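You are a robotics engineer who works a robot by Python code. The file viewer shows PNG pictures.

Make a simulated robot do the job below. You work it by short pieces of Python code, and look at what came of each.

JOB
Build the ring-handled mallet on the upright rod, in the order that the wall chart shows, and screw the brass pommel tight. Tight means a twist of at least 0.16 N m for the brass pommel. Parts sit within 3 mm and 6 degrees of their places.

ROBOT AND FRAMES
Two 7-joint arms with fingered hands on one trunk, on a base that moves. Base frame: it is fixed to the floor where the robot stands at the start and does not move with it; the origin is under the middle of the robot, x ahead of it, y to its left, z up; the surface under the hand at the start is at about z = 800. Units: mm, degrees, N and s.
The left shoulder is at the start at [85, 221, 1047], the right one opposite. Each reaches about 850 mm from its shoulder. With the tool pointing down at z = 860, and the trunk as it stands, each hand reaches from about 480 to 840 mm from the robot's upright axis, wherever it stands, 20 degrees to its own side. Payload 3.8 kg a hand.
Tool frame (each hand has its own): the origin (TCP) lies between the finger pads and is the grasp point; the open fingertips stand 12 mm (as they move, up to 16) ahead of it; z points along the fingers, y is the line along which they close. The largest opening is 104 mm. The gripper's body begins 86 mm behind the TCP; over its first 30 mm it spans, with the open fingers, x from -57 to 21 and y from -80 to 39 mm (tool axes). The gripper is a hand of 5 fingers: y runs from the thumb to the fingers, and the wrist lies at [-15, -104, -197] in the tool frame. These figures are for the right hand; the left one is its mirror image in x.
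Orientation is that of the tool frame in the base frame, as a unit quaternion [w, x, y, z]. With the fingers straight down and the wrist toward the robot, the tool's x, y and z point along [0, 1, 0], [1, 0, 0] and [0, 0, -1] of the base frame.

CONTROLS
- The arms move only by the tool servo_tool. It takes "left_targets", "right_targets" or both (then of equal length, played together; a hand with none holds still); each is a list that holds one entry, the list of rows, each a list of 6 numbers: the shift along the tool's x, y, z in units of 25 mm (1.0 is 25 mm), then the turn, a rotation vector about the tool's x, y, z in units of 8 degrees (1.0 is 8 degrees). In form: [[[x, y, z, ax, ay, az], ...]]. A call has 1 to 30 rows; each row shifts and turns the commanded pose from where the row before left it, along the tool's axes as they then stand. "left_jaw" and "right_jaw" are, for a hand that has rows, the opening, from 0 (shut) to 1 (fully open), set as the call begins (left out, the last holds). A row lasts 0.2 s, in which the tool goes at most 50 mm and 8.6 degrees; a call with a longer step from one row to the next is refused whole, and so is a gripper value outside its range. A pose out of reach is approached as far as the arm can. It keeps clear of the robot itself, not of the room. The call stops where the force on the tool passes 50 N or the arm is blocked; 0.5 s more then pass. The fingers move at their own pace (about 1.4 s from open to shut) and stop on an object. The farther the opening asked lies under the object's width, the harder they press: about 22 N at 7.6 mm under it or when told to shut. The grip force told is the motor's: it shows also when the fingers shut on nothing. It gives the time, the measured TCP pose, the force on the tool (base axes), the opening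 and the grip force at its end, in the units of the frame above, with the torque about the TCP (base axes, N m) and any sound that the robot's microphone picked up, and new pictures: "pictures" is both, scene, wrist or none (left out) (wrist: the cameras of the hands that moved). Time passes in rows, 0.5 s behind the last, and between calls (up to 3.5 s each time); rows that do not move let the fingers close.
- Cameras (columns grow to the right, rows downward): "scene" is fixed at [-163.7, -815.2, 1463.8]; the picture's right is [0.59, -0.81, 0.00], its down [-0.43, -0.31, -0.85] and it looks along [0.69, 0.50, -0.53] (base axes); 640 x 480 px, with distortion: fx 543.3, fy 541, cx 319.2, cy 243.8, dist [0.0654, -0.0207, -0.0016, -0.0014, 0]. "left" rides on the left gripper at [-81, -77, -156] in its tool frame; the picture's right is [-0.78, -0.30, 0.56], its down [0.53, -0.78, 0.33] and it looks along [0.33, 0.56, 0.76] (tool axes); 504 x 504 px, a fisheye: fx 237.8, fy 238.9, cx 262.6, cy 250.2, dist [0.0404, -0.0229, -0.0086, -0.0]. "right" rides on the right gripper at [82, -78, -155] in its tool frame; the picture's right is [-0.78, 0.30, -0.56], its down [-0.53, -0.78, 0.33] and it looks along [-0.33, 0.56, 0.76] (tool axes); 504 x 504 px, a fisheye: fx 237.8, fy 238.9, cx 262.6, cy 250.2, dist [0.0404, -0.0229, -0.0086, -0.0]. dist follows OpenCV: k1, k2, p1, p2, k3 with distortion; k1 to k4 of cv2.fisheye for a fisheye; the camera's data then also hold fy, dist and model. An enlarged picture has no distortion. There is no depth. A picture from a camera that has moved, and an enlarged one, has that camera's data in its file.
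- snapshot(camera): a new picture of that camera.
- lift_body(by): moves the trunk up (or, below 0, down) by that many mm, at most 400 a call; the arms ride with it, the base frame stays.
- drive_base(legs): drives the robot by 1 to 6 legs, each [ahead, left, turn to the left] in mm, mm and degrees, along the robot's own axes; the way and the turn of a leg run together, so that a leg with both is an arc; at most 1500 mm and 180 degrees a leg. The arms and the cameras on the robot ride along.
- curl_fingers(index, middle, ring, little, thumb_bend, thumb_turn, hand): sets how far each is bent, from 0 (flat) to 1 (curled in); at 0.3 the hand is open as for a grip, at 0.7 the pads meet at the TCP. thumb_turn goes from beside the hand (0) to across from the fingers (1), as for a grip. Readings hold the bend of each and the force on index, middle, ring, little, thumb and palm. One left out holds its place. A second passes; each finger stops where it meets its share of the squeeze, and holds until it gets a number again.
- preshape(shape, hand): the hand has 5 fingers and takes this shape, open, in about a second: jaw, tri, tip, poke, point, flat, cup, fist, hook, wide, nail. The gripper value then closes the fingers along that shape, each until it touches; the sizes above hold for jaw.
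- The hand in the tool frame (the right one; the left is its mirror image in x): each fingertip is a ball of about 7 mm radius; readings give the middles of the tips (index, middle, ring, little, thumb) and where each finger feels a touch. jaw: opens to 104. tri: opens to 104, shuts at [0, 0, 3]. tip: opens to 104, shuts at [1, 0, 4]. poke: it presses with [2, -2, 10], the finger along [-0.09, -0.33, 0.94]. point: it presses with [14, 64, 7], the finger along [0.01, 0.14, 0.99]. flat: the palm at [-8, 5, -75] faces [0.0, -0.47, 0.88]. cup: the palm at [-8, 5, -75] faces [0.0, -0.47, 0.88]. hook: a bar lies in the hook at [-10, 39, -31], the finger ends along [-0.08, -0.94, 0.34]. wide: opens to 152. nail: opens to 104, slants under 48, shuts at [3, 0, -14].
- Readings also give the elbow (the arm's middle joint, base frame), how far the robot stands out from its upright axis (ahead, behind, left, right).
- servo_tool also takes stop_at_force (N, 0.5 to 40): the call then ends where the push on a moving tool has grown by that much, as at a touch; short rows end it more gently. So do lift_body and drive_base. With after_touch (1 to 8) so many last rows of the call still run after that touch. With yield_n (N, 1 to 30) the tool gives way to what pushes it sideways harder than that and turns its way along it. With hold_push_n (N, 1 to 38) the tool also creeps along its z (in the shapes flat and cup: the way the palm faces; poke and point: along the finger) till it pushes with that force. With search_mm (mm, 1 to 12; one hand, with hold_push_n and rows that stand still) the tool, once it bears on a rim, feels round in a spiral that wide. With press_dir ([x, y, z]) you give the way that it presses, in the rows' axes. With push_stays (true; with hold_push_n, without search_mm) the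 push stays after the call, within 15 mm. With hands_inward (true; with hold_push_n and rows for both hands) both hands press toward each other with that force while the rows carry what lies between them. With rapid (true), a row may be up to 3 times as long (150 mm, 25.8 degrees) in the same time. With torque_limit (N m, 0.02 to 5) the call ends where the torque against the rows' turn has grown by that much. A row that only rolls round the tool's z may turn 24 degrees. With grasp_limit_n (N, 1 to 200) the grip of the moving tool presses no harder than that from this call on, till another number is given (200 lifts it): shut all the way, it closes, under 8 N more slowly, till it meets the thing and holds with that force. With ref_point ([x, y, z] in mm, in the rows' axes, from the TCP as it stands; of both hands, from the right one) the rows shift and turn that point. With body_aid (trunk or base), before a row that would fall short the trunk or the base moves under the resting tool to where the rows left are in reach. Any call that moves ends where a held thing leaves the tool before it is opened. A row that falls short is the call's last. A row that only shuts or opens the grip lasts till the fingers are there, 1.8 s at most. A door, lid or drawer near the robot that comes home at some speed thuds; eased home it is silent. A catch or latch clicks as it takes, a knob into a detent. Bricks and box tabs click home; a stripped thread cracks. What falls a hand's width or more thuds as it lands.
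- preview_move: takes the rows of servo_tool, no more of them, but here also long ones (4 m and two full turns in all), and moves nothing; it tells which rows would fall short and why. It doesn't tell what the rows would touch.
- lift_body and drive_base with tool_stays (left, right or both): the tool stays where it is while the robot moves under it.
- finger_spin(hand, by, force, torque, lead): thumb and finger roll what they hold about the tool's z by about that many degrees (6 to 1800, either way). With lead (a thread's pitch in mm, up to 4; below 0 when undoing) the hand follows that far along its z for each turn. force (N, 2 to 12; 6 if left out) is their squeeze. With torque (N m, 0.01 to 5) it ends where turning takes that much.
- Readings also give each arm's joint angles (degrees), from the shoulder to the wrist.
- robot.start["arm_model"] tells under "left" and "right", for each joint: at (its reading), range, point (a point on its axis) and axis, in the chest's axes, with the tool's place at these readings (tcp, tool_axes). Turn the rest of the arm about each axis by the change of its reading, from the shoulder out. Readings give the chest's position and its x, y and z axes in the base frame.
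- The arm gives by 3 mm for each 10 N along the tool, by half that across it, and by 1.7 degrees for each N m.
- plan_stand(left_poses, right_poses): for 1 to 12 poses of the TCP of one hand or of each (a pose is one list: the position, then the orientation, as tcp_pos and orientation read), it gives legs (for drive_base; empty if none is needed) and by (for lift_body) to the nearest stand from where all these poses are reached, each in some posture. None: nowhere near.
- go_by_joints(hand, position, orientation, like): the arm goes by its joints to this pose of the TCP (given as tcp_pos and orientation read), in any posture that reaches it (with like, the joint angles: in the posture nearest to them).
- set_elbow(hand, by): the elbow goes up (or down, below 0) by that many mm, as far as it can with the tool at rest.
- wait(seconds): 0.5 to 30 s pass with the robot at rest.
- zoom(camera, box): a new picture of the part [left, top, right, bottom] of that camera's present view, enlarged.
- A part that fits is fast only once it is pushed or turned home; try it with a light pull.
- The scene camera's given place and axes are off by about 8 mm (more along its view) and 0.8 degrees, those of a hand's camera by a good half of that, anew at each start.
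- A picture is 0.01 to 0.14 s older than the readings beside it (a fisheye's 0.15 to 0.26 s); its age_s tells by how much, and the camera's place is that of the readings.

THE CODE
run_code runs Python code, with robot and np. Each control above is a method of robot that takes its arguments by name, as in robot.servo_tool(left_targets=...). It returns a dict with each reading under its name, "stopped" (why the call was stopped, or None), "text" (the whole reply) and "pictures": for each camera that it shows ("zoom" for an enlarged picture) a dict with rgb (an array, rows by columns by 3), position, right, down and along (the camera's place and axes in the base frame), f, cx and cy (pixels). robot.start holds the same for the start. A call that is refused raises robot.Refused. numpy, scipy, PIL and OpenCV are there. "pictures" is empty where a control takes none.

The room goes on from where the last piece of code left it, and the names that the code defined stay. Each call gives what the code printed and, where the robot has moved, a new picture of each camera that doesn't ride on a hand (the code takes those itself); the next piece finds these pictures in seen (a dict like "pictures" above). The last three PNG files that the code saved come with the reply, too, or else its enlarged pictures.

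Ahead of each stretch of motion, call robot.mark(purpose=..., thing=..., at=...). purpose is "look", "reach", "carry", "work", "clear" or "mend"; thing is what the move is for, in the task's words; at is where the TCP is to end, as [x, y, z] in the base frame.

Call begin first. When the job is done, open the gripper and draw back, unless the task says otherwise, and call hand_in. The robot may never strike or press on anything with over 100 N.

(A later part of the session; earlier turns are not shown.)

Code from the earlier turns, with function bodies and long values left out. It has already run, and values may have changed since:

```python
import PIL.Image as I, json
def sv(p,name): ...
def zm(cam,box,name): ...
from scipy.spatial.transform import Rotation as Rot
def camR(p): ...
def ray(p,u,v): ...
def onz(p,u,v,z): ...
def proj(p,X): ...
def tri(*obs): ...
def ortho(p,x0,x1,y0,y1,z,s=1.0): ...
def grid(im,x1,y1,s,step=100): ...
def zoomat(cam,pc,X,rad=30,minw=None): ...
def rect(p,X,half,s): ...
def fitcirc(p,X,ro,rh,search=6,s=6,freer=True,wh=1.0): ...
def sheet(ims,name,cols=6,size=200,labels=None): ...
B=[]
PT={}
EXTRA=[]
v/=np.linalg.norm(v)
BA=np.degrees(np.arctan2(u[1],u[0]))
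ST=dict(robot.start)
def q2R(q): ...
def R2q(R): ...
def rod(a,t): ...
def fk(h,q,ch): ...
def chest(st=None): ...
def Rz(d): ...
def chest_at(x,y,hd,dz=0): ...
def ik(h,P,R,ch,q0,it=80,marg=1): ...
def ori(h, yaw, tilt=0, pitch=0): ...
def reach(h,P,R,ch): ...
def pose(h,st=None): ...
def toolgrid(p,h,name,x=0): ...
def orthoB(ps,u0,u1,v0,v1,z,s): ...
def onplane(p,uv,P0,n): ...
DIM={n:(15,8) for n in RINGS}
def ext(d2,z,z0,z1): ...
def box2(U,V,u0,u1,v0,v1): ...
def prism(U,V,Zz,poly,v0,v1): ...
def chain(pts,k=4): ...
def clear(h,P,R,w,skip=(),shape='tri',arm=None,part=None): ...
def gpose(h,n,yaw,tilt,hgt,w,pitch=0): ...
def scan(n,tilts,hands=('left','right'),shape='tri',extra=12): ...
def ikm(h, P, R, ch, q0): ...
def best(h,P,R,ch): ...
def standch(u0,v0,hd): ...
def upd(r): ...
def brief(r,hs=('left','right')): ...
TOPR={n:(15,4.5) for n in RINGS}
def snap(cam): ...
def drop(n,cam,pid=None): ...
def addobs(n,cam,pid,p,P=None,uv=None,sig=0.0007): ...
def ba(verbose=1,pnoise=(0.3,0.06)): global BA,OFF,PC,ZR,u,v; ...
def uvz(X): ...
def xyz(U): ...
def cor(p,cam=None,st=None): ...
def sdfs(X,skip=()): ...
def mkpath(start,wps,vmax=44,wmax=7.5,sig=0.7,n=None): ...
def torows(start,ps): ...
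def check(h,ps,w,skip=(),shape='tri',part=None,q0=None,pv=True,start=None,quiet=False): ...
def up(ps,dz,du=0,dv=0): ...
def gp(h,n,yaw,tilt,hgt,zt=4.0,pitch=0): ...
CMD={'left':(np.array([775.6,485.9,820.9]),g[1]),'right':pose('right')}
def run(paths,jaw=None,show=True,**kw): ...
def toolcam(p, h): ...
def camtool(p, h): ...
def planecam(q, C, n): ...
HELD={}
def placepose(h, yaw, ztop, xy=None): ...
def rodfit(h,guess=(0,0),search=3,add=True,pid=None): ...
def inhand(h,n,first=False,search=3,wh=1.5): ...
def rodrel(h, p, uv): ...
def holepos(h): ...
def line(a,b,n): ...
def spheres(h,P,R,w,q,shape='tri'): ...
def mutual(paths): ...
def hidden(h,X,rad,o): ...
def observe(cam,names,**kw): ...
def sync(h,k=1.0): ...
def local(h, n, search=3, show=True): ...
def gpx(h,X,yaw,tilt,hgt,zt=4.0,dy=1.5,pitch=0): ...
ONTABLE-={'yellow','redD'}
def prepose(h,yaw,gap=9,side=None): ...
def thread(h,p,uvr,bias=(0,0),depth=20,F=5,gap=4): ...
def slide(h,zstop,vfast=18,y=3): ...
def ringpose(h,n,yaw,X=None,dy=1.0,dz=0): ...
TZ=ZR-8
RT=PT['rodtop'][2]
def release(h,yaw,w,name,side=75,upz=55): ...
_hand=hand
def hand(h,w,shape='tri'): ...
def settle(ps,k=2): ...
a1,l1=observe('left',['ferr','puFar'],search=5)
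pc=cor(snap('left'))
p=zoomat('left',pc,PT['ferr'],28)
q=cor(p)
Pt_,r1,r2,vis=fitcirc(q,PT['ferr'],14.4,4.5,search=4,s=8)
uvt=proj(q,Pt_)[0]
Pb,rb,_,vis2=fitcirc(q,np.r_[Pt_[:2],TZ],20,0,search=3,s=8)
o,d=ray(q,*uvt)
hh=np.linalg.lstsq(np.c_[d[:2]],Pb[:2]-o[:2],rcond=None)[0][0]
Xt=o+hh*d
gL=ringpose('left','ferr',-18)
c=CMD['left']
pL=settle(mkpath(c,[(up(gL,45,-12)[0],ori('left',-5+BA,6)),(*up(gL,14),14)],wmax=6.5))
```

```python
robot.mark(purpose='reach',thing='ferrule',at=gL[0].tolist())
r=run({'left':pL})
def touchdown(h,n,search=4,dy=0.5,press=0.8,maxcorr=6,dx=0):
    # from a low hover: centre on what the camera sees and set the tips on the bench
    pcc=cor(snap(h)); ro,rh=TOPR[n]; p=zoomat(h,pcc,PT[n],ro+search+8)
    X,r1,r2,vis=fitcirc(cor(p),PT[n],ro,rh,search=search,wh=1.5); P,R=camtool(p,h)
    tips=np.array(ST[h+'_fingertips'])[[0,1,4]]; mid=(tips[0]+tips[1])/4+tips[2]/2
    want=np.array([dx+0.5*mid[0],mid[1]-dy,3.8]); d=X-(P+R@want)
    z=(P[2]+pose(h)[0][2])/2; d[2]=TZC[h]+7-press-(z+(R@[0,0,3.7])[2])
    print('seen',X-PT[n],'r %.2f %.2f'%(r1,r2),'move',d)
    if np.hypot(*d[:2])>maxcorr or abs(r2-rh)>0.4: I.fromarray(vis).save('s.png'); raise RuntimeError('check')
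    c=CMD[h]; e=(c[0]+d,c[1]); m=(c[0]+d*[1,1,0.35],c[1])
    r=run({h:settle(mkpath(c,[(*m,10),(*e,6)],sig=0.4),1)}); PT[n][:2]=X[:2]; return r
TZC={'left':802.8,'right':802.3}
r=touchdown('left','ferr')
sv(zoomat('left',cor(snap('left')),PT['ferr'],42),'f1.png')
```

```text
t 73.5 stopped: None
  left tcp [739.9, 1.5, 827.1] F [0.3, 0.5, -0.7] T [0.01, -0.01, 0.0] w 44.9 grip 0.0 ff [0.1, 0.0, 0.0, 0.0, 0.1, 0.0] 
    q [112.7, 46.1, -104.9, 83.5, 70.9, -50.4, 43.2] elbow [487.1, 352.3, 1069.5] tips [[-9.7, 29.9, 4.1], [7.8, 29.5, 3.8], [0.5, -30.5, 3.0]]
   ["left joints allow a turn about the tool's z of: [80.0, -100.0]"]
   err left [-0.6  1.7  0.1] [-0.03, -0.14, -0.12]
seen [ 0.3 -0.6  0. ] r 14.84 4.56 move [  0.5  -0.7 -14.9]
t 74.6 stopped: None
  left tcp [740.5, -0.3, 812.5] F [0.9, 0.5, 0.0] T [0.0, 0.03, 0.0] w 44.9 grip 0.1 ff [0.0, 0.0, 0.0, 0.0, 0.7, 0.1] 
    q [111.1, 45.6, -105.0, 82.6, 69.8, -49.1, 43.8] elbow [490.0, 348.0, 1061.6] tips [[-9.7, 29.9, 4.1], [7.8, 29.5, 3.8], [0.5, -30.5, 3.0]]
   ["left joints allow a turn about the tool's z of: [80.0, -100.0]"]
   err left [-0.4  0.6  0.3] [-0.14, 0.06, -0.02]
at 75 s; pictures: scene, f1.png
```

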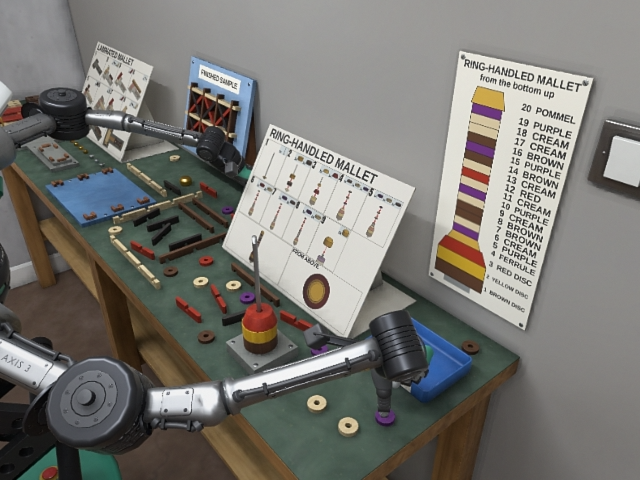

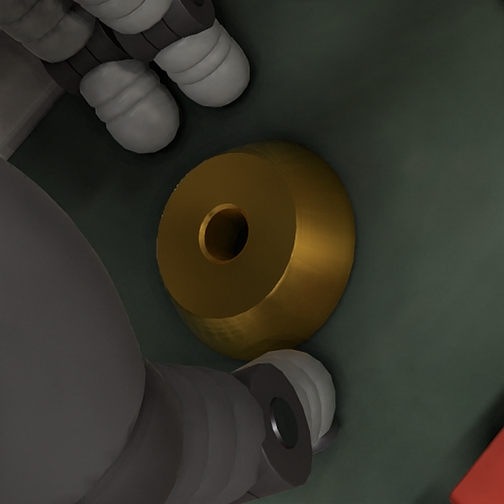

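```python
def close(h,F=12,k=1):
    r=run({h:[CMD[h]]*k},jaw={h:0},grasp_limit_n=F); return r
r=close('left',12)
vL=inhand('left','ferr',first=True)
sheet([vL,zoomat('left',cor(snap('left')),PT['ferr'],42)['rgb']],'s.png',cols=2,size=480)
```

```text
t 75.9 stopped: None
  left tcp [740.4, -0.3, 812.9] F [0.1, -0.5, 1.2] T [-0.03, -0.01, 0.02] w 24.0 grip 4.4 ff [3.9, 2.0, 0.1, 0.0, 4.9, 0.1] 
    q [111.1, 45.7, -105.0, 82.8, 69.6, -49.0, 43.9] elbow [490.0, 348.0, 1061.6] tips [[-8.9, 17.1, 3.8], [7.8, 18.4, 4.2], [-0.9, -22.9, 2.9]]
   ["left joints allow a turn about the tool's z of: [80.0, -100.0]"]
   err left [-0.5  0.6  0.7] [-0.19, -0.1, -0.02]
in hand left ferr C [-0.68, -3.37, 0.48] moved [0.51, -1.27, -0.03] r 14.84 4.52
at 76 s; pictures: scene, s.png
```

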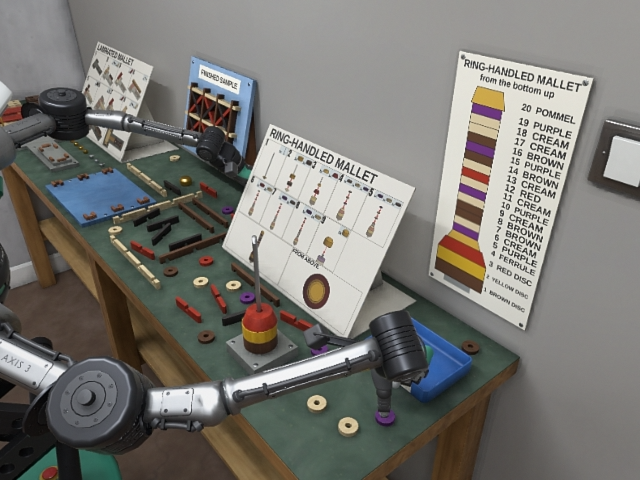

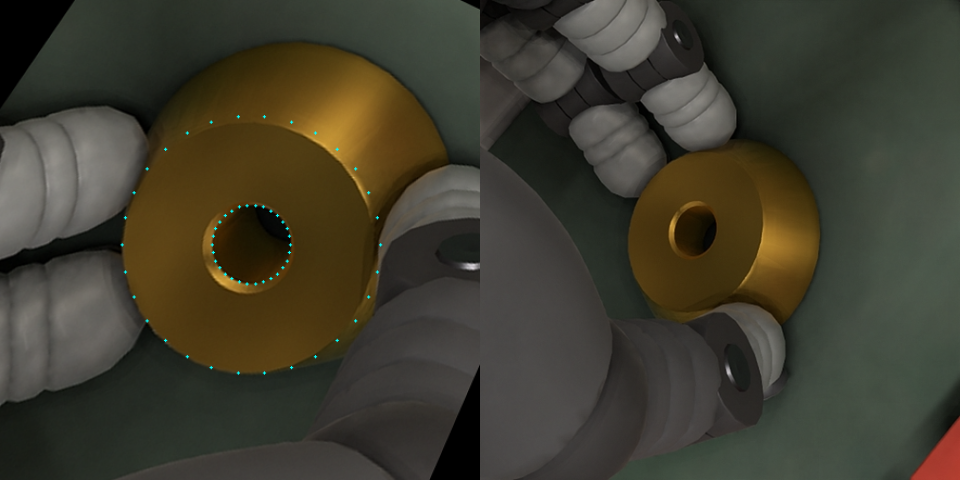

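```python
ONTABLE.discard('ferr'); c=CMD['left']
robot.mark(purpose='carry',thing='ferrule',at=placepose('left',-55,RT-55)[0].tolist())
r=run({'left':[c]+mkpath(c,[(*up(c,25),8)],sig=0.5)})
vL=inhand('left','ferr')
sheet([vL,zoomat('left',cor(snap('left')),PT['ferr']+[0,0,25],42)['rgb']],'s.png',cols=2,size=480)
```

```text
t 77.5 stopped: stopped in row 6 (left hand): the held thing left the tool; the commanded pose is now the measured one
  left tcp [740.0, -0.9, 831.2] F [0.1, 0.2, 0.6] T [0.01, 0.01, 0.0] w 6.0 grip 0.1 ff [0.0, 0.0, 0.1, 0.0, 0.0, 0.0] 
    q [112.2, 45.8, -104.7, 83.0, 70.9, -50.4, 43.1] elbow [492.5, 353.0, 1073.4] tips [[-9.7, 7.8, 4.0], [9.0, 11.0, 3.7], [0.1, -12.9, 3.1]]
   ["left joints allow a turn about the tool's z of: [80.0, -100.0]", 'stopped in row 6 (left hand): the held thing left the tool; the commanded pose is now the measured one']
   err left [-0.9  0.  -6. ] [-0.14, 0.06, -0.02]
in hand left ferr C [-2.43, -0.19, 0.57] moved [-1.75, 3.19, 0.09] r 14.60 4.32
at 77 s; pictures: scene, s.png
```

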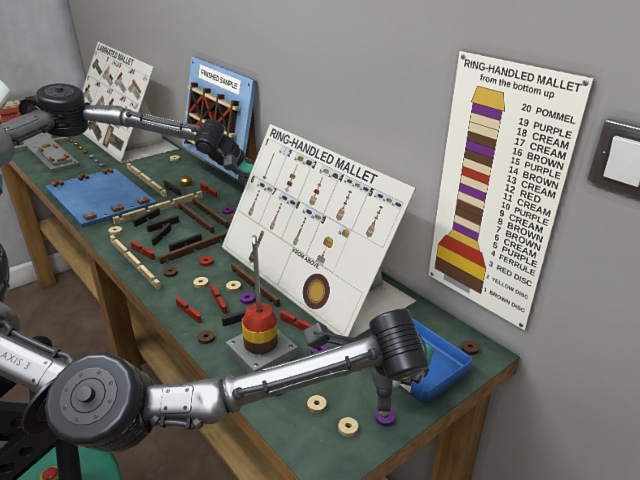

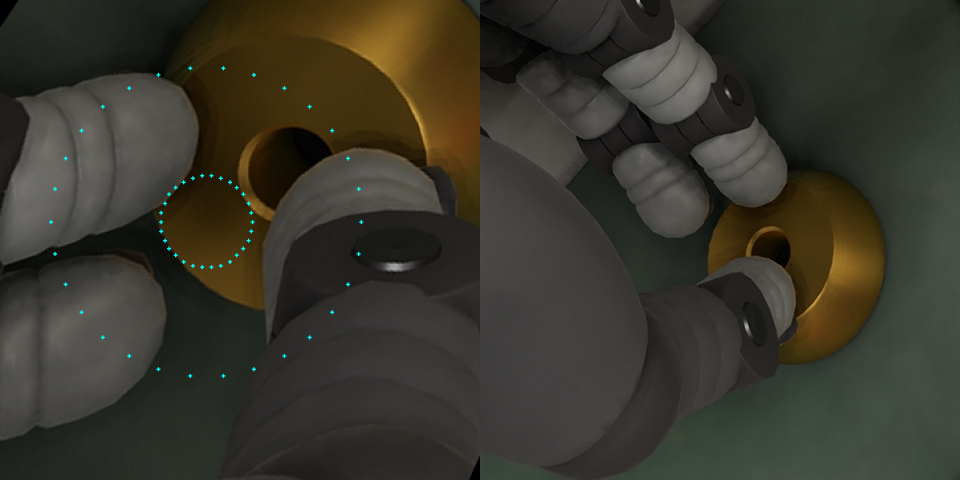

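```python
HELD.pop('left'); ONTABLE.add('ferr'); c=CMD['left']
for du in (-15,-25,-35):
    print(du,clear('left',*up(c,22,du),104),clear('left',*up(c,22,du),104,shape='tip'))
e=up(c,22,-28)
robot.mark(purpose='mend',thing='ferrule',at=e[0].tolist())
r=run({'left':mkpath(c,[(*e,20)],sig=0.4)},show=False)
r=upd(robot.preshape(shape='nail',hand='left')); brief(r,('left',)); print(r['left_fingertips'],r['left_bend'])
X,vis=local('left','ferr',search=6)
sheet([vis,zoomat('left',cor(snap('left')),X,26)['rgb']],'s.png',cols=2,size=500); sv(snap('left'),'l.png')
```

```text
-15 (np.float64(11.342259640811221), 'wall') (np.float64(14.645711933884968), 'wall')
-25 (np.float64(17.296668312736017), 'easel1') (np.float64(19.096069085132285), 'easel1')
-35 (np.float64(17.296668312736017), 'easel1') (np.float64(19.096069085132285), 'easel1')
t 79.5 stopped: None
  left tcp [713.3, 5.1, 851.4] F [0.1, -0.1, -0.2] T [0.02, -0.02, -0.01] w 94.2 grip 0.0 ff [0.0, 0.0, 0.0, 0.0, 0.0, 0.1] 
    q [114.8, 49.6, -103.8, 91.2, 69.3, -54.4, 46.7] elbow [484.3, 368.9, 1081.9] tips [[-2.0, 55.9, 3.4], [8.2, -4.9, -44.8], [-0.4, -55.1, 3.1]]
[[-2.0, 55.9, 3.4], [8.2, -4.9, -44.8], [24.2, -8.0, -59.0], [36.5, -6.7, -64.7], [-0.4, -55.1, 3.1]] [0.32, 0.91, 0.97, 0.98, 0.33, 0.98]
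local left ferr d [ 0.3 -0.3  0. ] r 14.66 4.55 tool [ 9.7 24.4 39.6]
at 80 s; pictures: scene, s.png, l.png
```

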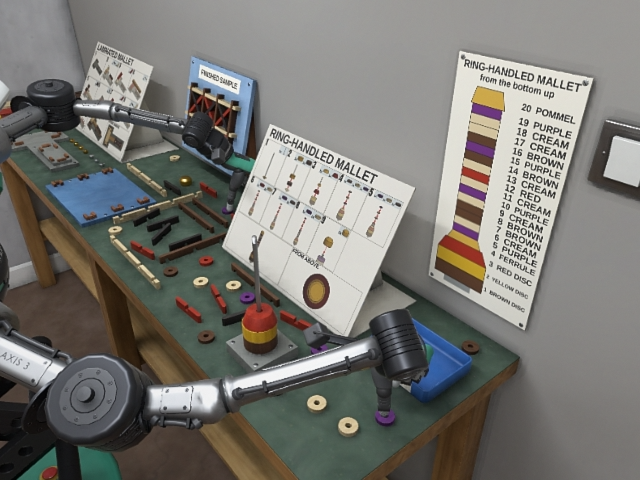

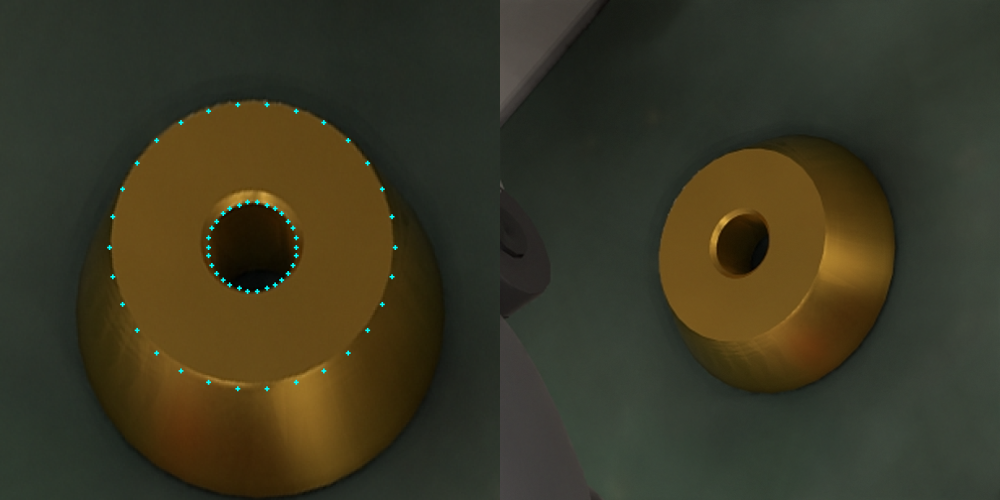

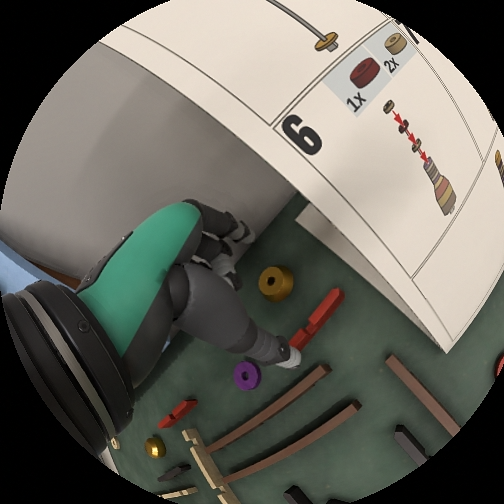

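```python
PT['ferr'][:2]=X[:2]; sync('left',0.7); c=CMD['left']
R=ori('left',-18+BA,0,0); e=(np.r_[X[:2],828]-R@np.array([-1.5,0,0]),R)
robot.mark(purpose='mend',thing='ferrule',at=(e[0]-[0,0,25]).tolist())
r=run({'left':[c]+settle(mkpath(c,[(*up(e,10,-6),14),(*e,12)],sig=0.5))},jaw={'left':48})
print(r['left_fingertips'],r['left_bend'])
X,vis=local('left','ferr',search=5)
sheet([vis,zoomat('left',cor(snap('left')),X+[0,0,12],50)['rgb']],'s.png',cols=2,size=500)
```

```text
t 83.0 stopped: None
  left tcp [741.5, 1.2, 828.2] F [-1.1, -0.9, 0.6] T [-0.03, 0.01, 0.0] w 48.4 grip 0.0 ff [0.0, 0.0, 0.0, 0.0, 0.0, 0.1] 
    q [111.1, 45.5, -103.4, 81.8, 71.5, -51.4, 41.5] elbow [489.8, 349.1, 1066.7] tips [[-1.8, 31.1, -14.5], [8.5, -4.3, -47.2], [-1.1, -31.5, -13.7]]
   ["left joints allow a turn about the tool's z of: [70.0, -100.0]"]
   err left [0.3 0.5 0.2] [0.17, -0.3, -0.02]
[[-1.8, 31.1, -14.5], [8.5, -4.3, -47.2], [25.1, -7.8, -56.4], [36.6, -8.1, -62.1], [-1.1, -31.5, -13.7]] [0.6, 0.93, 0.95, 0.96, 0.39, 1.0]
local left ferr d [-1.2  0.8  0. ] r 14.68 4.49 tool [-2.7 -1.4 14.1]
at 83 s; pictures: scene, s.png
```

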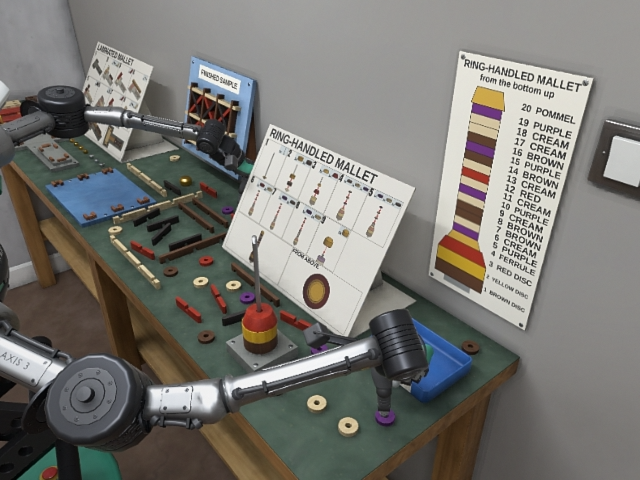

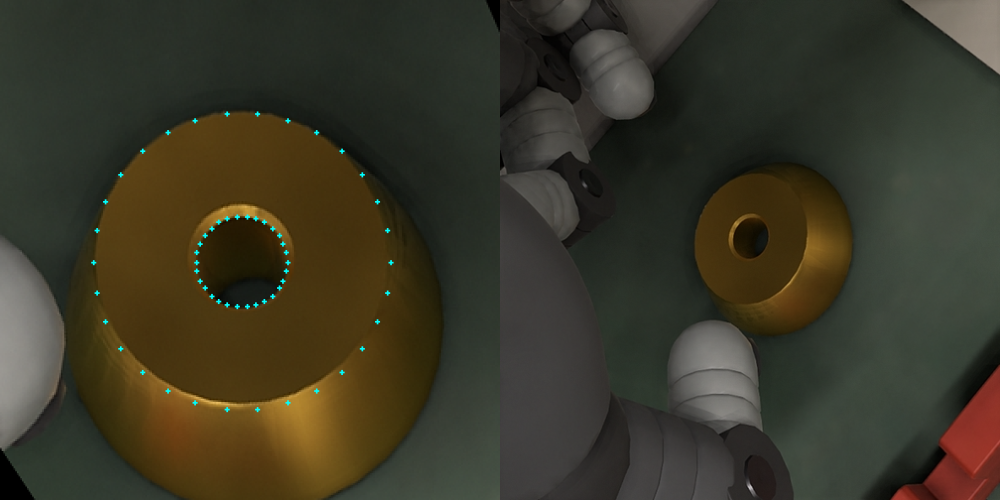

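```python
P,Rm=camtool(snap('left'),'left'); c=CMD['left']; off=c[0]-P
R=ori('left',-27+BA,0,0.6); tgt=np.r_[X[:2],0]-R@np.array([-1.4,-0.2,-14])*[1,1,0]+off*[1,1,0]
a=(tgt+[0,0,811],R); b=(tgt+[0,0,791],R)
print(clear('left',tgt+[0,0,797],R,70,skip=('table','ferr','strip'),shape='tip'))
r=run({'left':line(c,a,4)+line(a,b,6)},stop_at_force=2.5)
sv(zoomat('left',cor(snap('left')),X+[0,0,4],55),'f1.png')
```

```text
(np.float64(12.980645782750116), 'wall')
t 85.7 stopped: stopped in row 10 (left hand): the force on the tool changed by as much as was asked; the commanded pose now lies on the row's line, as far along as the tool got
  left tcp [738.3, 2.2, 794.1] F [0.7, 0.0, 2.3] T [0.04, 0.05, -0.04] w 48.0 grip 0.1 ff [0.0, 0.0, 0.0, 0.0, 1.6, 0.0] 
    q [107.7, 45.5, -103.9, 79.2, 77.0, -45.0, 28.9] elbow [493.0, 348.4, 1054.6] tips [[-1.8, 31.1, -14.5], [8.5, -4.3, -47.2], [-1.3, -32.2, -13.5]]
   ["left joints allow a turn about the tool's z of: [60.0, -110.0]", "stopped in row 10 (left hand): the force on the tool changed by as much as was asked; the commanded pose now lies on the row's line, as far along as the tool got"]
   err left [-1.3  2.   3.1] [-0.08, -0.31, 0.11]
at 86 s; pictures: scene, f1.png
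```

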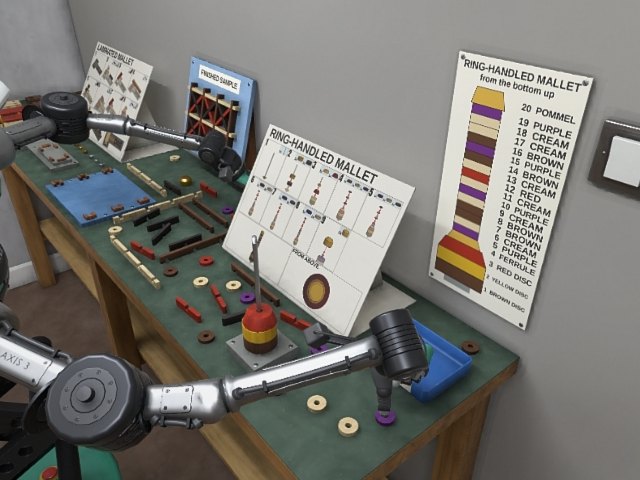

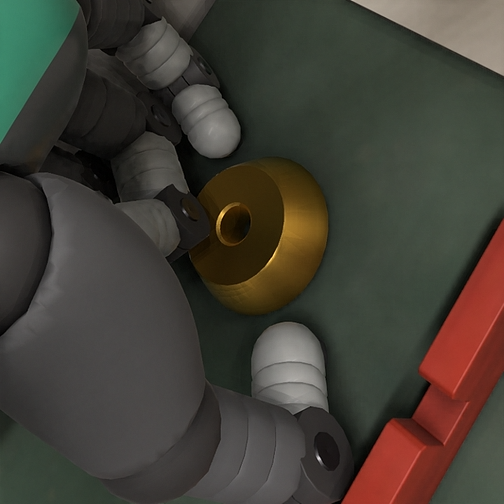

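```python
X,vis=local('left','ferr',search=4)
P,Rm=camtool(snap('left'),'left'); t=Rm.T@(X-P); c=CMD['left']
dx=float(np.clip(t[0]+1.5,-2,2)); e=(c[0]+c[1]@np.array([dx,0,0]),c[1])
r=run({'left':[e]*3},hold_push_n=3)
r=run({'left':[CMD['left']]},jaw={'left':0},grasp_limit_n=5,hold_push_n=3)
X2,vis=local('left','ferr',search=4)
sheet([vis,zoomat('left',cor(snap('left')),X+[0,0,0],40)['rgb']],'s.png',cols=2,size=500)
```

```text
local left ferr d [-1.3  0.2  0. ] r 14.88 4.45 tool [ -0.5   0.5 -19.9]
t 86.5 stopped: None
  left tcp [739.2, 1.7, 794.1] F [-1.3, -0.6, 2.8] T [0.06, 0.03, 0.04] w 47.9 grip 0.0 ff [0.0, 0.0, 0.0, 0.0, 3.3, 0.0] 
    q [107.6, 45.6, -103.8, 79.1, 77.1, -45.0, 28.7] elbow [493.0, 348.4, 1054.6] tips [[-1.8, 31.1, -14.5], [8.5, -4.3, -47.2], [-1.9, -32.4, -13.8]]
   ["left joints allow a turn about the tool's z of: [60.0, -110.0]"]
   err left [ 0.2 -1.3 -0. ] [0.0, 0.0, 0.0]
t 87.2 stopped: None
  left tcp [739.3, 1.4, 792.6] F [0.3, -0.2, 2.4] T [-0.01, 0.02, 0.01] w 38.1 grip 0.6 ff [2.8, 0.1, 0.0, 0.0, 1.1, 0.0] 
    q [107.5, 45.6, -103.8, 79.2, 76.9, -44.8, 28.8] elbow [493.0, 348.4, 1054.6] tips [[-1.7, 24.0, -13.2], [8.5, -4.3, -47.2], [-1.8, -25.2, -14.9]]
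   ["left joints allow a turn about the tool's z of: [60.0, -110.0]"]
   err left [ 0.1 -0.3 -1.5] [-0.21, -0.09, 0.15]
local left ferr d [-1.2  1.5  0. ] r 14.91 4.46 tool [ -1.9   0.5 -20.2]
at 87 s; pictures: scene, s.png
```

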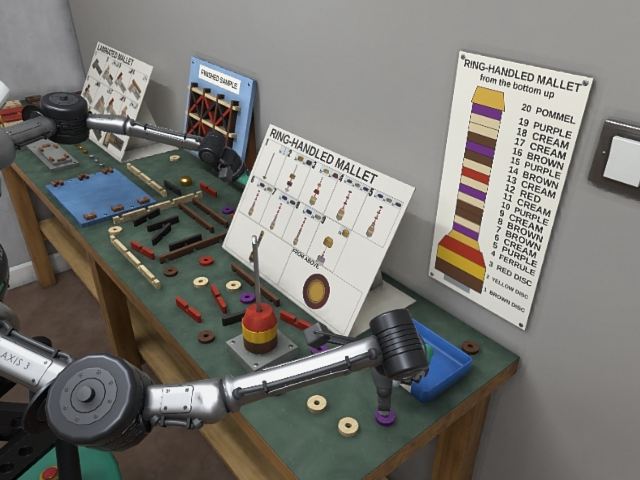

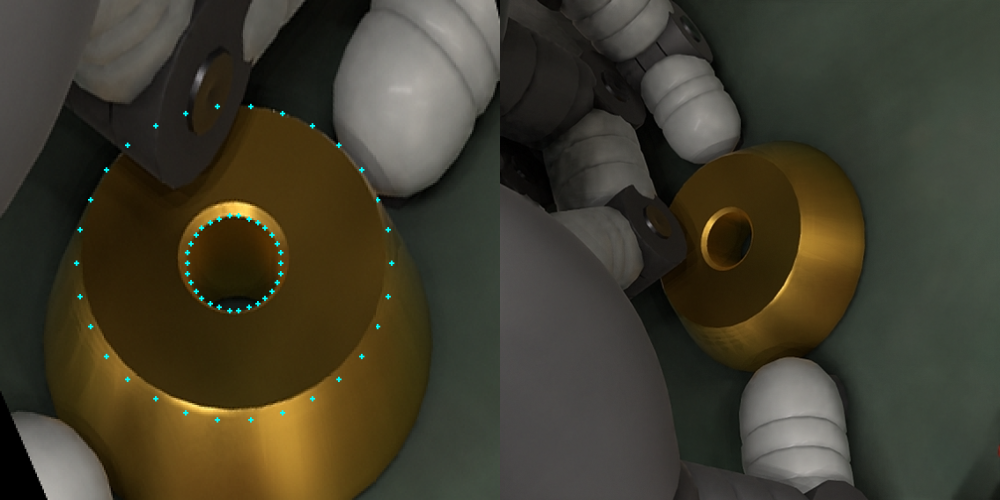

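```python
r=run({'left':[CMD['left']]*5},hold_push_n=3)
X2,vis=local('left','ferr',search=4)
sheet([vis,zoomat('left',cor(snap('left')),X+[0,0,0],40)['rgb']],'s.png',cols=2,size=500)
```

```text
t 88.6 stopped: None
  left tcp [739.3, 1.8, 792.8] F [0.2, 1.9, 3.7] T [-0.04, -0.02, 0.0] w 34.1 grip 4.8 ff [5.3, 0.0, 0.0, 0.0, 6.3, 0.0] 
    q [107.5, 45.6, -103.8, 79.1, 77.0, -44.8, 28.7] elbow [493.0, 348.4, 1054.6] tips [[-2.1, 22.7, -14.3], [9.1, -3.8, -56.0], [-2.0, -26.0, -15.0]]
   ["left joints allow a turn about the tool's z of: [60.0, -110.0]"]
   err left [0.  0.4 0.2] [0.0, 0.0, 0.0]
local left ferr d [-3.3  3.5  0. ] r 14.84 4.48 tool [ -2.1  -2.1 -19.9]
at 89 s; pictures: scene, s.png
```

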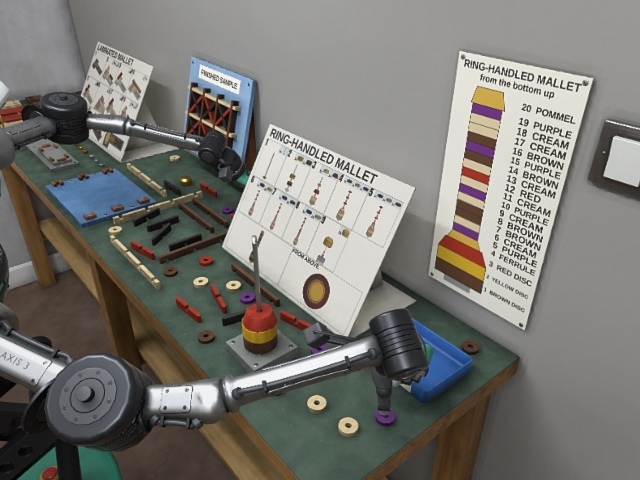

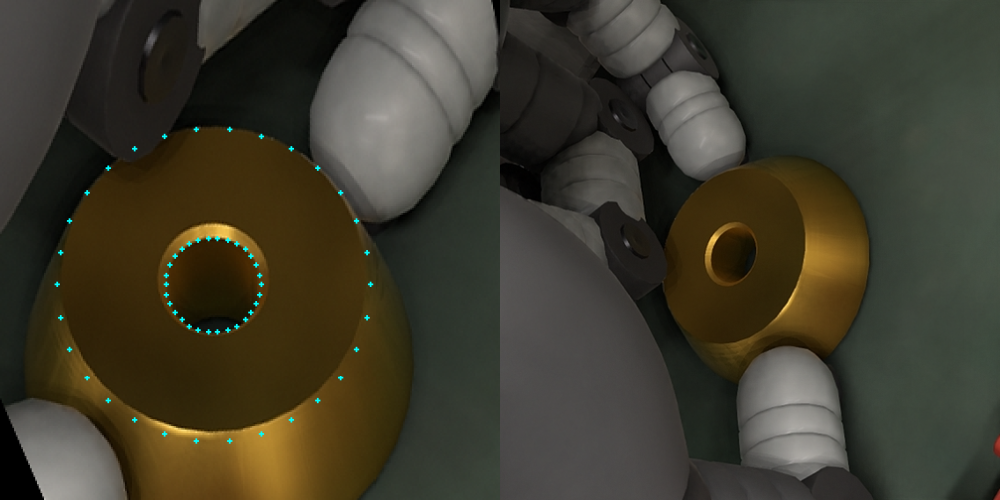

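```python
PT['ferr'][:2]=X2[:2]; vL=inhand('left','ferr',first=True); c=CMD['left']
r=run({'left':settle(mkpath(c,[(*up(c,22),7)],sig=0.5),1)})
v2=inhand('left','ferr')
sheet([vL,v2,zoomat('left',cor(snap('left')),PT['ferr']+[0,0,15],42)['rgb']],'s.png',cols=3,size=430)
```

```text
in hand left ferr C [-2.12, -2.06, -19.93] moved [-0.01, 0.0, -0.0] r 14.73 4.50
t 90.0 stopped: stopped in row 5 (left hand): the held thing left the tool; the commanded pose is now the measured one
  left tcp [739.5, 2.2, 806.5] F [-0.5, -0.1, -0.3] T [-0.04, 0.01, 0.02] w 16.2 grip 0.0 ff [0.0, 0.0, 0.0, 0.1, 0.0, 0.0] 
    q [108.4, 45.9, -102.7, 79.4, 77.7, -46.6, 28.0] elbow [490.5, 352.5, 1059.3] tips [[-2.5, 12.9, -13.2], [8.9, -4.3, -47.7], [-1.8, -17.5, -15.5]]
   ["left joints allow a turn about the tool's z of: [60.0, -110.0]", 'stopped in row 5 (left hand): the held thing left the tool; the commanded pose is now the measured one']
   err left [ 0.2  0.4 -8.3] [0.05, -0.1, -0.15]
in hand left ferr C [-4.97, -2.4, -19.93] moved [-2.85, -0.34, -0.0] r 14.44 4.33
at 90 s; pictures: scene, s.png
```

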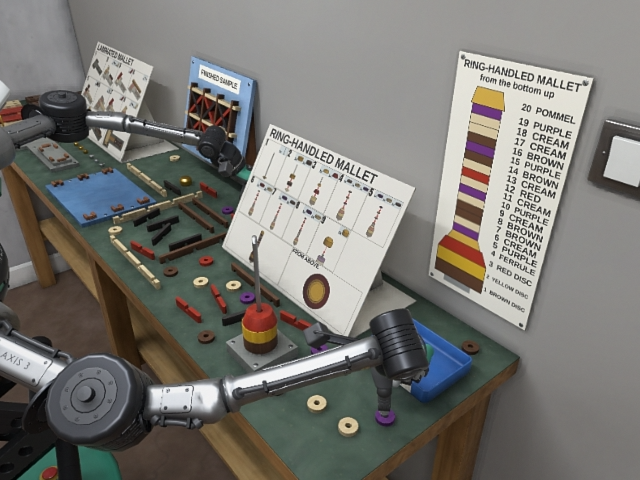

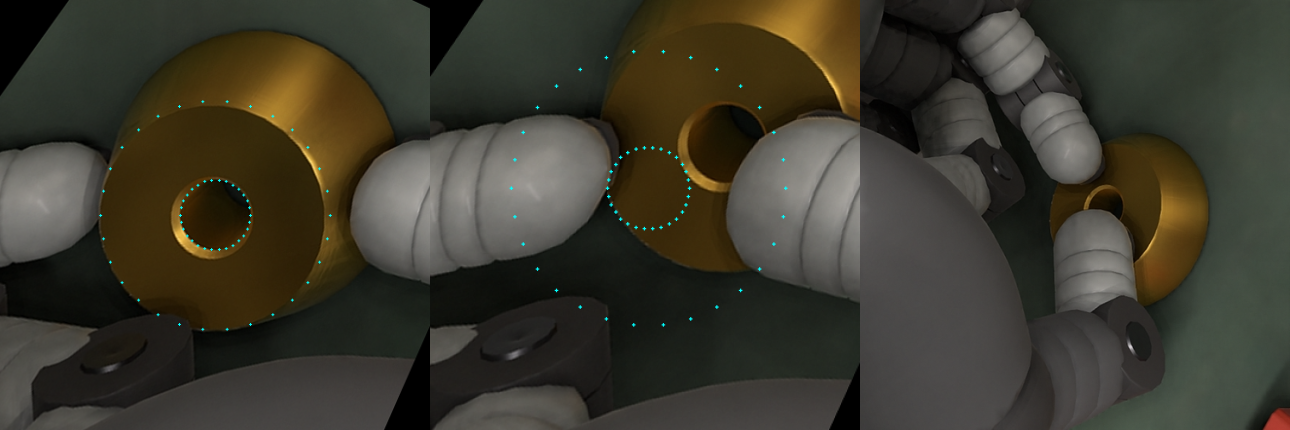

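```python
HELD.pop('left',None); c=CMD['left']
for t,yw in [(19,10),(19,14),(19,18)]:
    g=gp('left','ferr',yw,t,7.5); Hs=hand('left',46,'tip'); X=g[0]+Hs[:,:3]@g[1].T; D=sdfs(X)
    print(t,yw,[(k,round((D[k]-Hs[:,3]).min())) for k in ('easel1','board','wall','strip','puFar','table')])
gL=gp('left','ferr',14,19,7.5); e=up(gL,45,-25,-3)
pL=mkpath(c,[(*up(c,22,-8),16),(up(gL,45,-22)[0],ori('left',0+BA,12)),e],wmax=7)
check('left',pL,60,start=c,shape='tip',skip=('ferr','table')); print(clear('left',*e,100,shape='tip'))
robot.mark(purpose='mend',thing='ferrule',at=e[0].tolist())
r=run({'left':pL},show=False)
r=upd(robot.preshape(shape='tip',hand='left')); brief(r,('left',))
X,vis=local('left','ferr',search=7)
sheet([vis,zoomat('left',cor(snap('left')),X,24)['rgb']],'s.png',cols=2,size=500); sv(snap('left'),'l.png')
```

```text
19 10 [('easel1', 10), ('board', 3), ('wall', 23), ('strip', 10), ('puFar', 33), ('table', -4)]
19 14 [('easel1', 6), ('board', 3), ('wall', 23), ('strip', 10), ('puFar', 31), ('table', -4)]
19 18 [('easel1', 2), ('board', 3), ('wall', 24), ('strip', 10), ('puFar', 30), ('table', -4)]
left 11 rows; clear [(7, 'strip', 3), (9, 'strip', 2), (10, 'strip', 1)] ik err 0.1 q [113.0, 53.0, -101.0, 98.0, 59.0, -59.0, 90.0] elbow [ 479.9  388.3 1070.6]
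  preview: every row is in reach
left fingertips at the last pose, as now bent (base frame): [[718.0, 7.0, 873.0], [708.0, 31.0, 901.0], [705.0, 49.0, 904.0], [704.0, 61.0, 906.0], [700.0, 10.0, 874.0]]
(np.float64(25.329544619760973), 'board')
t 94.0 stopped: None
  left tcp [713.0, 7.2, 859.0] F [-0.2, -0.3, -1.0] T [-0.01, 0.01, 0.03] w 98.1 grip 0.0 ff [0.0, 0.0, 0.0, 0.0, 0.1, 0.0] 
    q [110.5, 53.1, -99.3, 97.1, 58.4, -59.9, 89.1] elbow [480.5, 388.6, 1068.0] tips [[0.3, 56.5, 2.4], [8.3, -3.2, -48.2], [-1.0, -55.1, 3.5]]
local left ferr d [-1.7 -0.4  0. ] r 14.60 4.53 tool [11.  23.1 45.1]
at 94 s; pictures: scene, s.png, l.png
```

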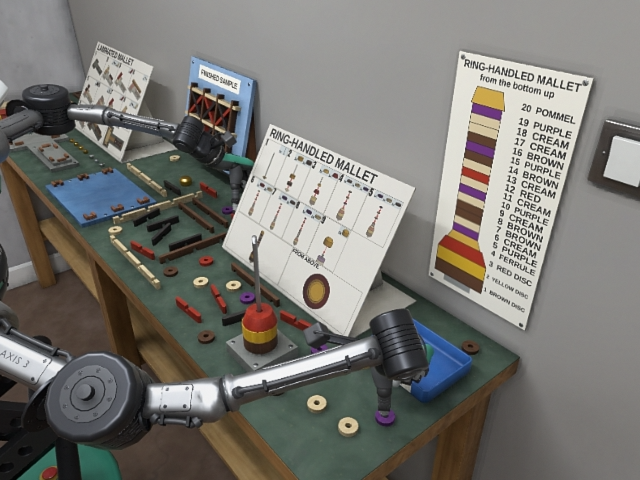

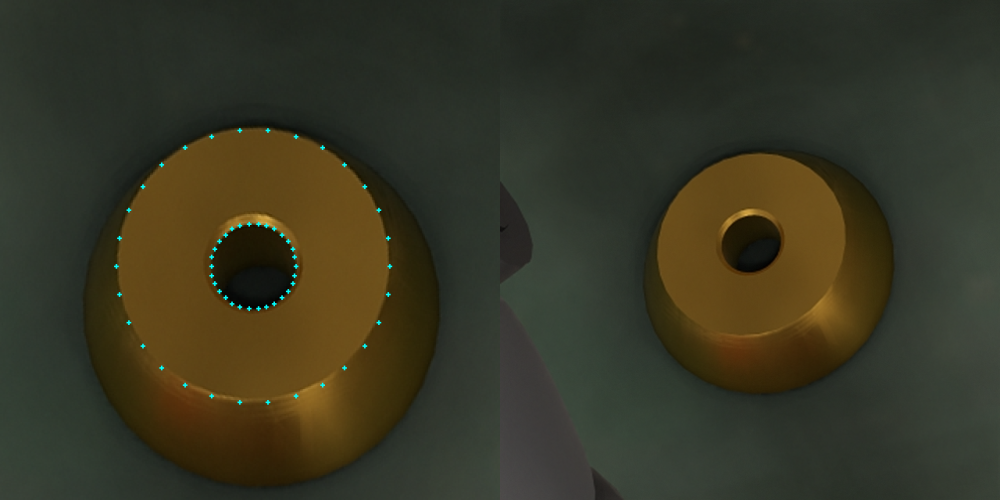

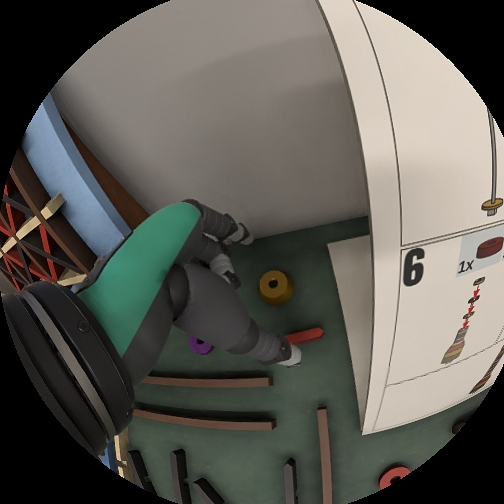

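```python
PT['ferr'][:2]=X[:2]; sync('left',0.7); c=CMD['left']
R=ori('left',9+BA,17,0); gL=(np.r_[X[:2],809.8]-R@np.array([-0.5,0,3.5]),R)
print(clear('left',*gL,46,('ferr','table'),'tip'))
pL=[c,c]+settle(mkpath(c,[(*up(gL,30,-8),14),(*up(gL,13),10)],sig=0.5))
robot.mark(purpose='mend',thing='ferrule',at=gL[0].tolist())
r=run({'left':pL},jaw={'left':45})
X,vis=local('left','ferr',search=5)
sheet([vis,zoomat('left',cor(snap('left')),X+[0,0,5],45)['rgb']],'s.png',cols=2,size=500)
```

```text
(np.float64(5.978257771597896), 'board')
t 97.1 stopped: None
  left tcp [734.6, 3.9, 825.3] F [-0.2, 0.6, 0.4] T [0.03, 0.0, 0.0] w 44.6 grip 0.1 ff [0.0, 0.0, 0.1, 0.0, 0.0, 0.1] 
    q [109.1, 50.0, -102.3, 89.1, 61.3, -53.0, 80.6] elbow [485.6, 372.8, 1060.8] tips [[-0.5, 28.9, 4.0], [8.8, -3.5, -47.0], [0.3, -30.2, 2.9]]
   ["left joints allow a turn about the tool's z of: [40.0, -90.0]"]
   err left [-0.9 -0.2 -0.7] [0.07, 0.2, 0.14]
local left ferr d [ 2.2 -0.1  0. ] r 14.51 4.53 tool [ 2.   0.3 13.2]
at 97 s; pictures: scene, s.png
```

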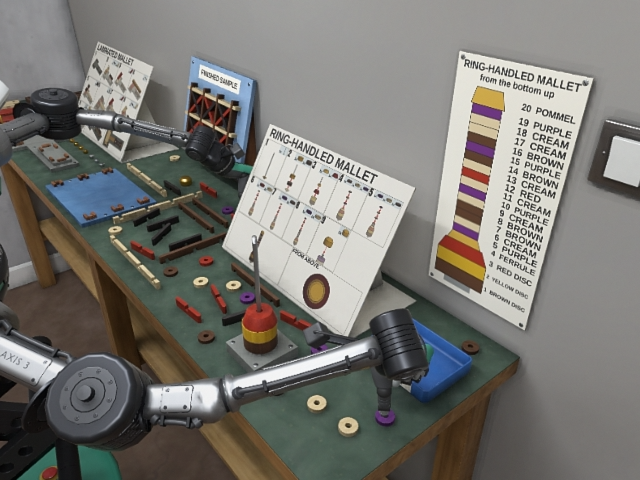

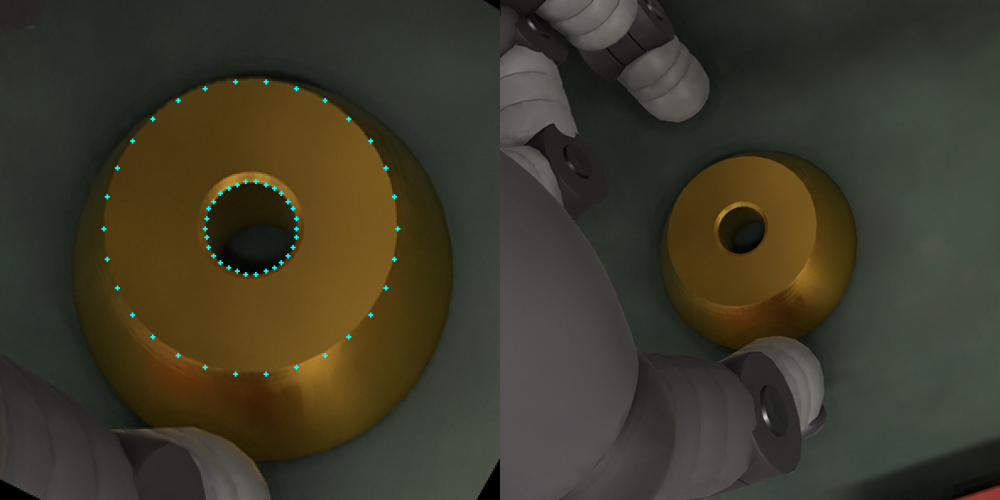

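```python
P,Rm=camtool(snap('left'),'left'); c=CMD['left']
d=X-(P+Rm@np.array([-0.1,-1.0,3.5])); z=(P[2]+pose('left')[0][2])/2; d[2]=809.7-(z+(Rm@[0,0,3.5])[2]); print(d)
R2=c[1]@Rot.from_euler('x',-1,degrees=True).as_matrix()
r=run({'left':settle(mkpath(c,[(c[0]+d*[1,1,0.35],R2,10),(c[0]+d,R2,6)],sig=0.4),1)})
X,vis=local('left','ferr',search=4); PT['ferr'][:2]=X[:2]
if max(r['left_finger forces'])<3:
    r=run({'left':[CMD['left']]*10},jaw={'left':0},grasp_limit_n=200)
    vL=inhand('left','ferr',first=True)
    sheet([vL,zoomat('left',cor(snap('left')),X+[0,0,0],40)['rgb']],'s.png',cols=2,size=500)
```

```text
[  1.2  -0.9 -12.8]
t 98.2 stopped: None
  left tcp [737.4, 3.2, 813.9] F [-0.8, 0.1, 0.0] T [-0.04, 0.01, -0.03] w 44.6 grip 0.1 ff [0.1, 0.1, 0.0, 0.0, 0.0, 0.0] 
    q [107.7, 49.7, -102.6, 88.8, 59.2, -51.8, 82.0] elbow [485.6, 369.7, 1057.9] tips [[-0.5, 28.9, 4.0], [8.8, -3.5, -47.0], [0.3, -30.2, 2.9]]
   ["left joints allow a turn about the tool's z of: [30.0, -90.0]"]
   err left [0.7 0.1 0.7] [-0.02, 0.51, -0.13]
local left ferr d [ 1.6 -1.3  0. ] r 14.51 4.51 tool [-0.8 -1.5  1.3]
t 101.2 stopped: None
  left tcp [737.5, 3.0, 814.2] F [-0.3, -0.8, 1.8] T [0.02, 0.0, 0.03] w 23.0 grip 22.2 ff [18.3, 0.1, 0.1, 0.0, 18.6, 0.0] 
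    q [107.7, 49.6, -102.5, 88.7, 59.1, -51.7, 82.0] elbow [485.6, 369.7, 1057.9] tips [[0.6, 18.7, 3.9], [8.9, -1.7, -59.1], [-0.1, -21.2, 3.6]]
   ["left joints allow a turn about the tool's z of: [30.0, -90.0]"]
   err left [ 0.8 -0.1  1. ] [-0.02, 0.51, -0.13]
in hand left ferr C [0.03, -2.13, 1.33] moved [0.56, -0.53, -0.17] r 14.52 4.52
at 101 s; pictures: scene, s.png
```

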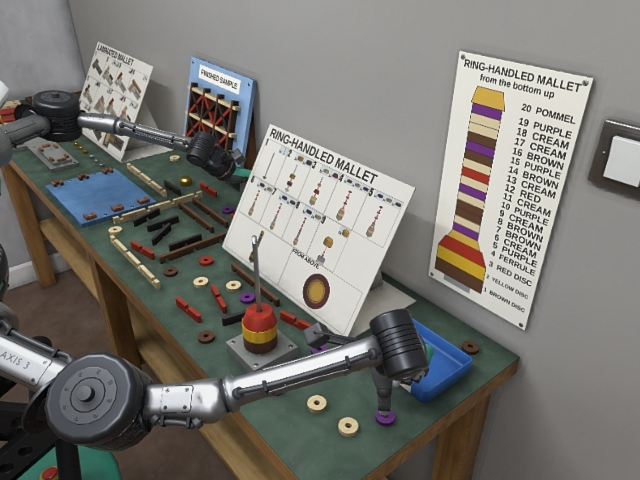

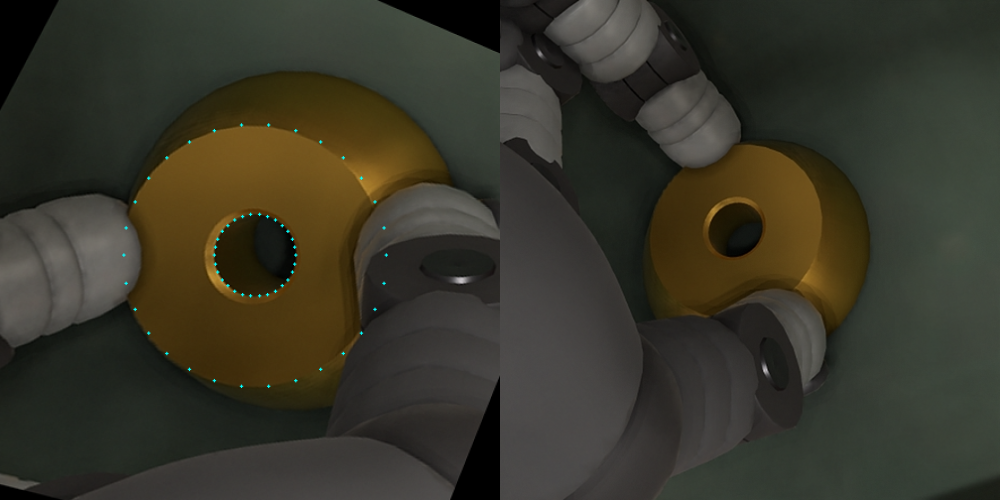

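```python
c=CMD['left']
r=run({'left':settle(line(c,up(c,6),5),3)})
v2=inhand('left','ferr')
sheet([vL,v2,zoomat('left',cor(snap('left')),PT['ferr']+[0,0,3],40)['rgb']],'s.png',cols=3,size=430)
```

```text
t 103.3 stopped: None
  left tcp [737.0, 3.1, 818.3] F [-0.7, 0.8, -0.7] T [0.01, -0.01, -0.04] w 22.5 grip 22.1 ff [17.1, 0.0, 0.1, 0.0, 17.2, 0.0] 
    q [108.0, 49.9, -102.2, 89.2, 59.4, -52.3, 81.7] elbow [484.0, 369.9, 1053.7] tips [[0.6, 18.7, 3.9], [8.9, -1.7, -59.1], [1.0, -21.5, 2.5]]
   ["left joints allow a turn about the tool's z of: [30.0, -90.0]"]
   err left [ 0.3 -0.  -0.9] [-0.02, 0.51, -0.13]
in hand left ferr C [0.25, -2.69, 1.26] moved [0.22, -0.56, -0.07] r 14.43 4.51
at 103 s; pictures: scene, s.png
```

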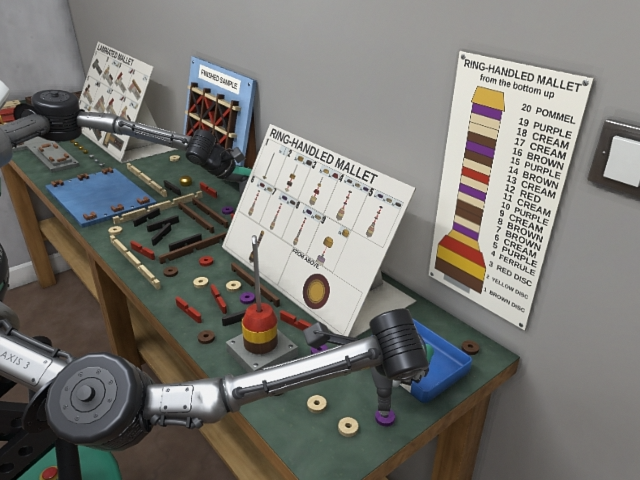

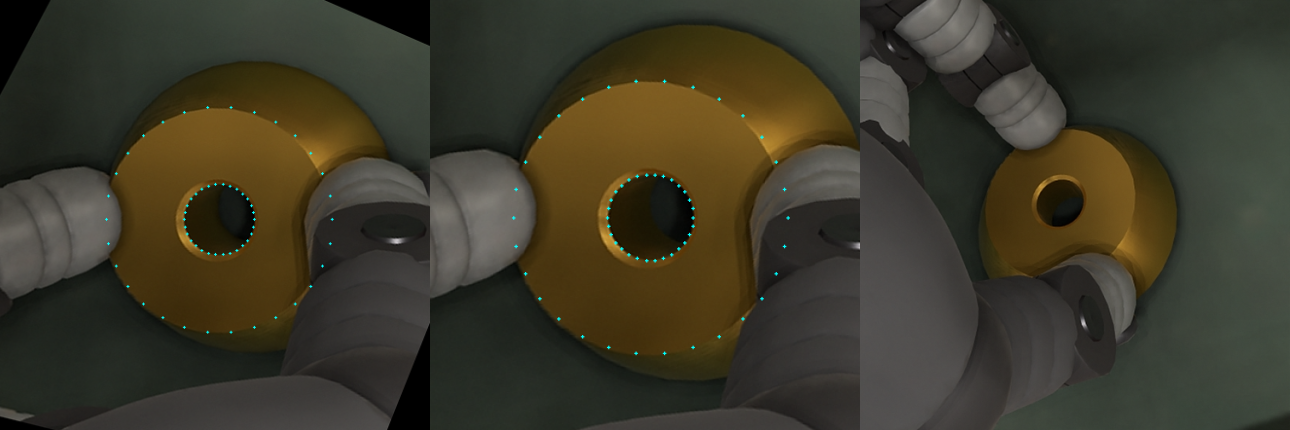

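```python
r=upd(robot.wait(seconds=2)); brief(r,('left',))
v3=inhand('left','ferr')
sheet([v2,v3],'s.png',cols=2,size=500)
```

```text
t 105.3 stopped: None
  left tcp [737.4, 2.8, 818.4] F [-0.3, -0.2, -1.3] T [0.0, 0.01, 0.02] w 22.1 grip 22.1 ff [17.0, 0.1, 0.1, 0.1, 17.0, 0.0] 
    q [108.0, 49.8, -102.2, 89.1, 59.4, -52.3, 81.7] elbow [485.5, 372.5, 1059.3] tips [[0.6, 18.7, 3.9], [9.1, -3.4, -58.6], [1.0, -21.5, 2.5]]
in hand left ferr C [0.24, -3.03, 1.26] moved [-0.01, -0.34, -0.0] r 14.40 4.49
at 105 s; pictures: scene, s.png
```

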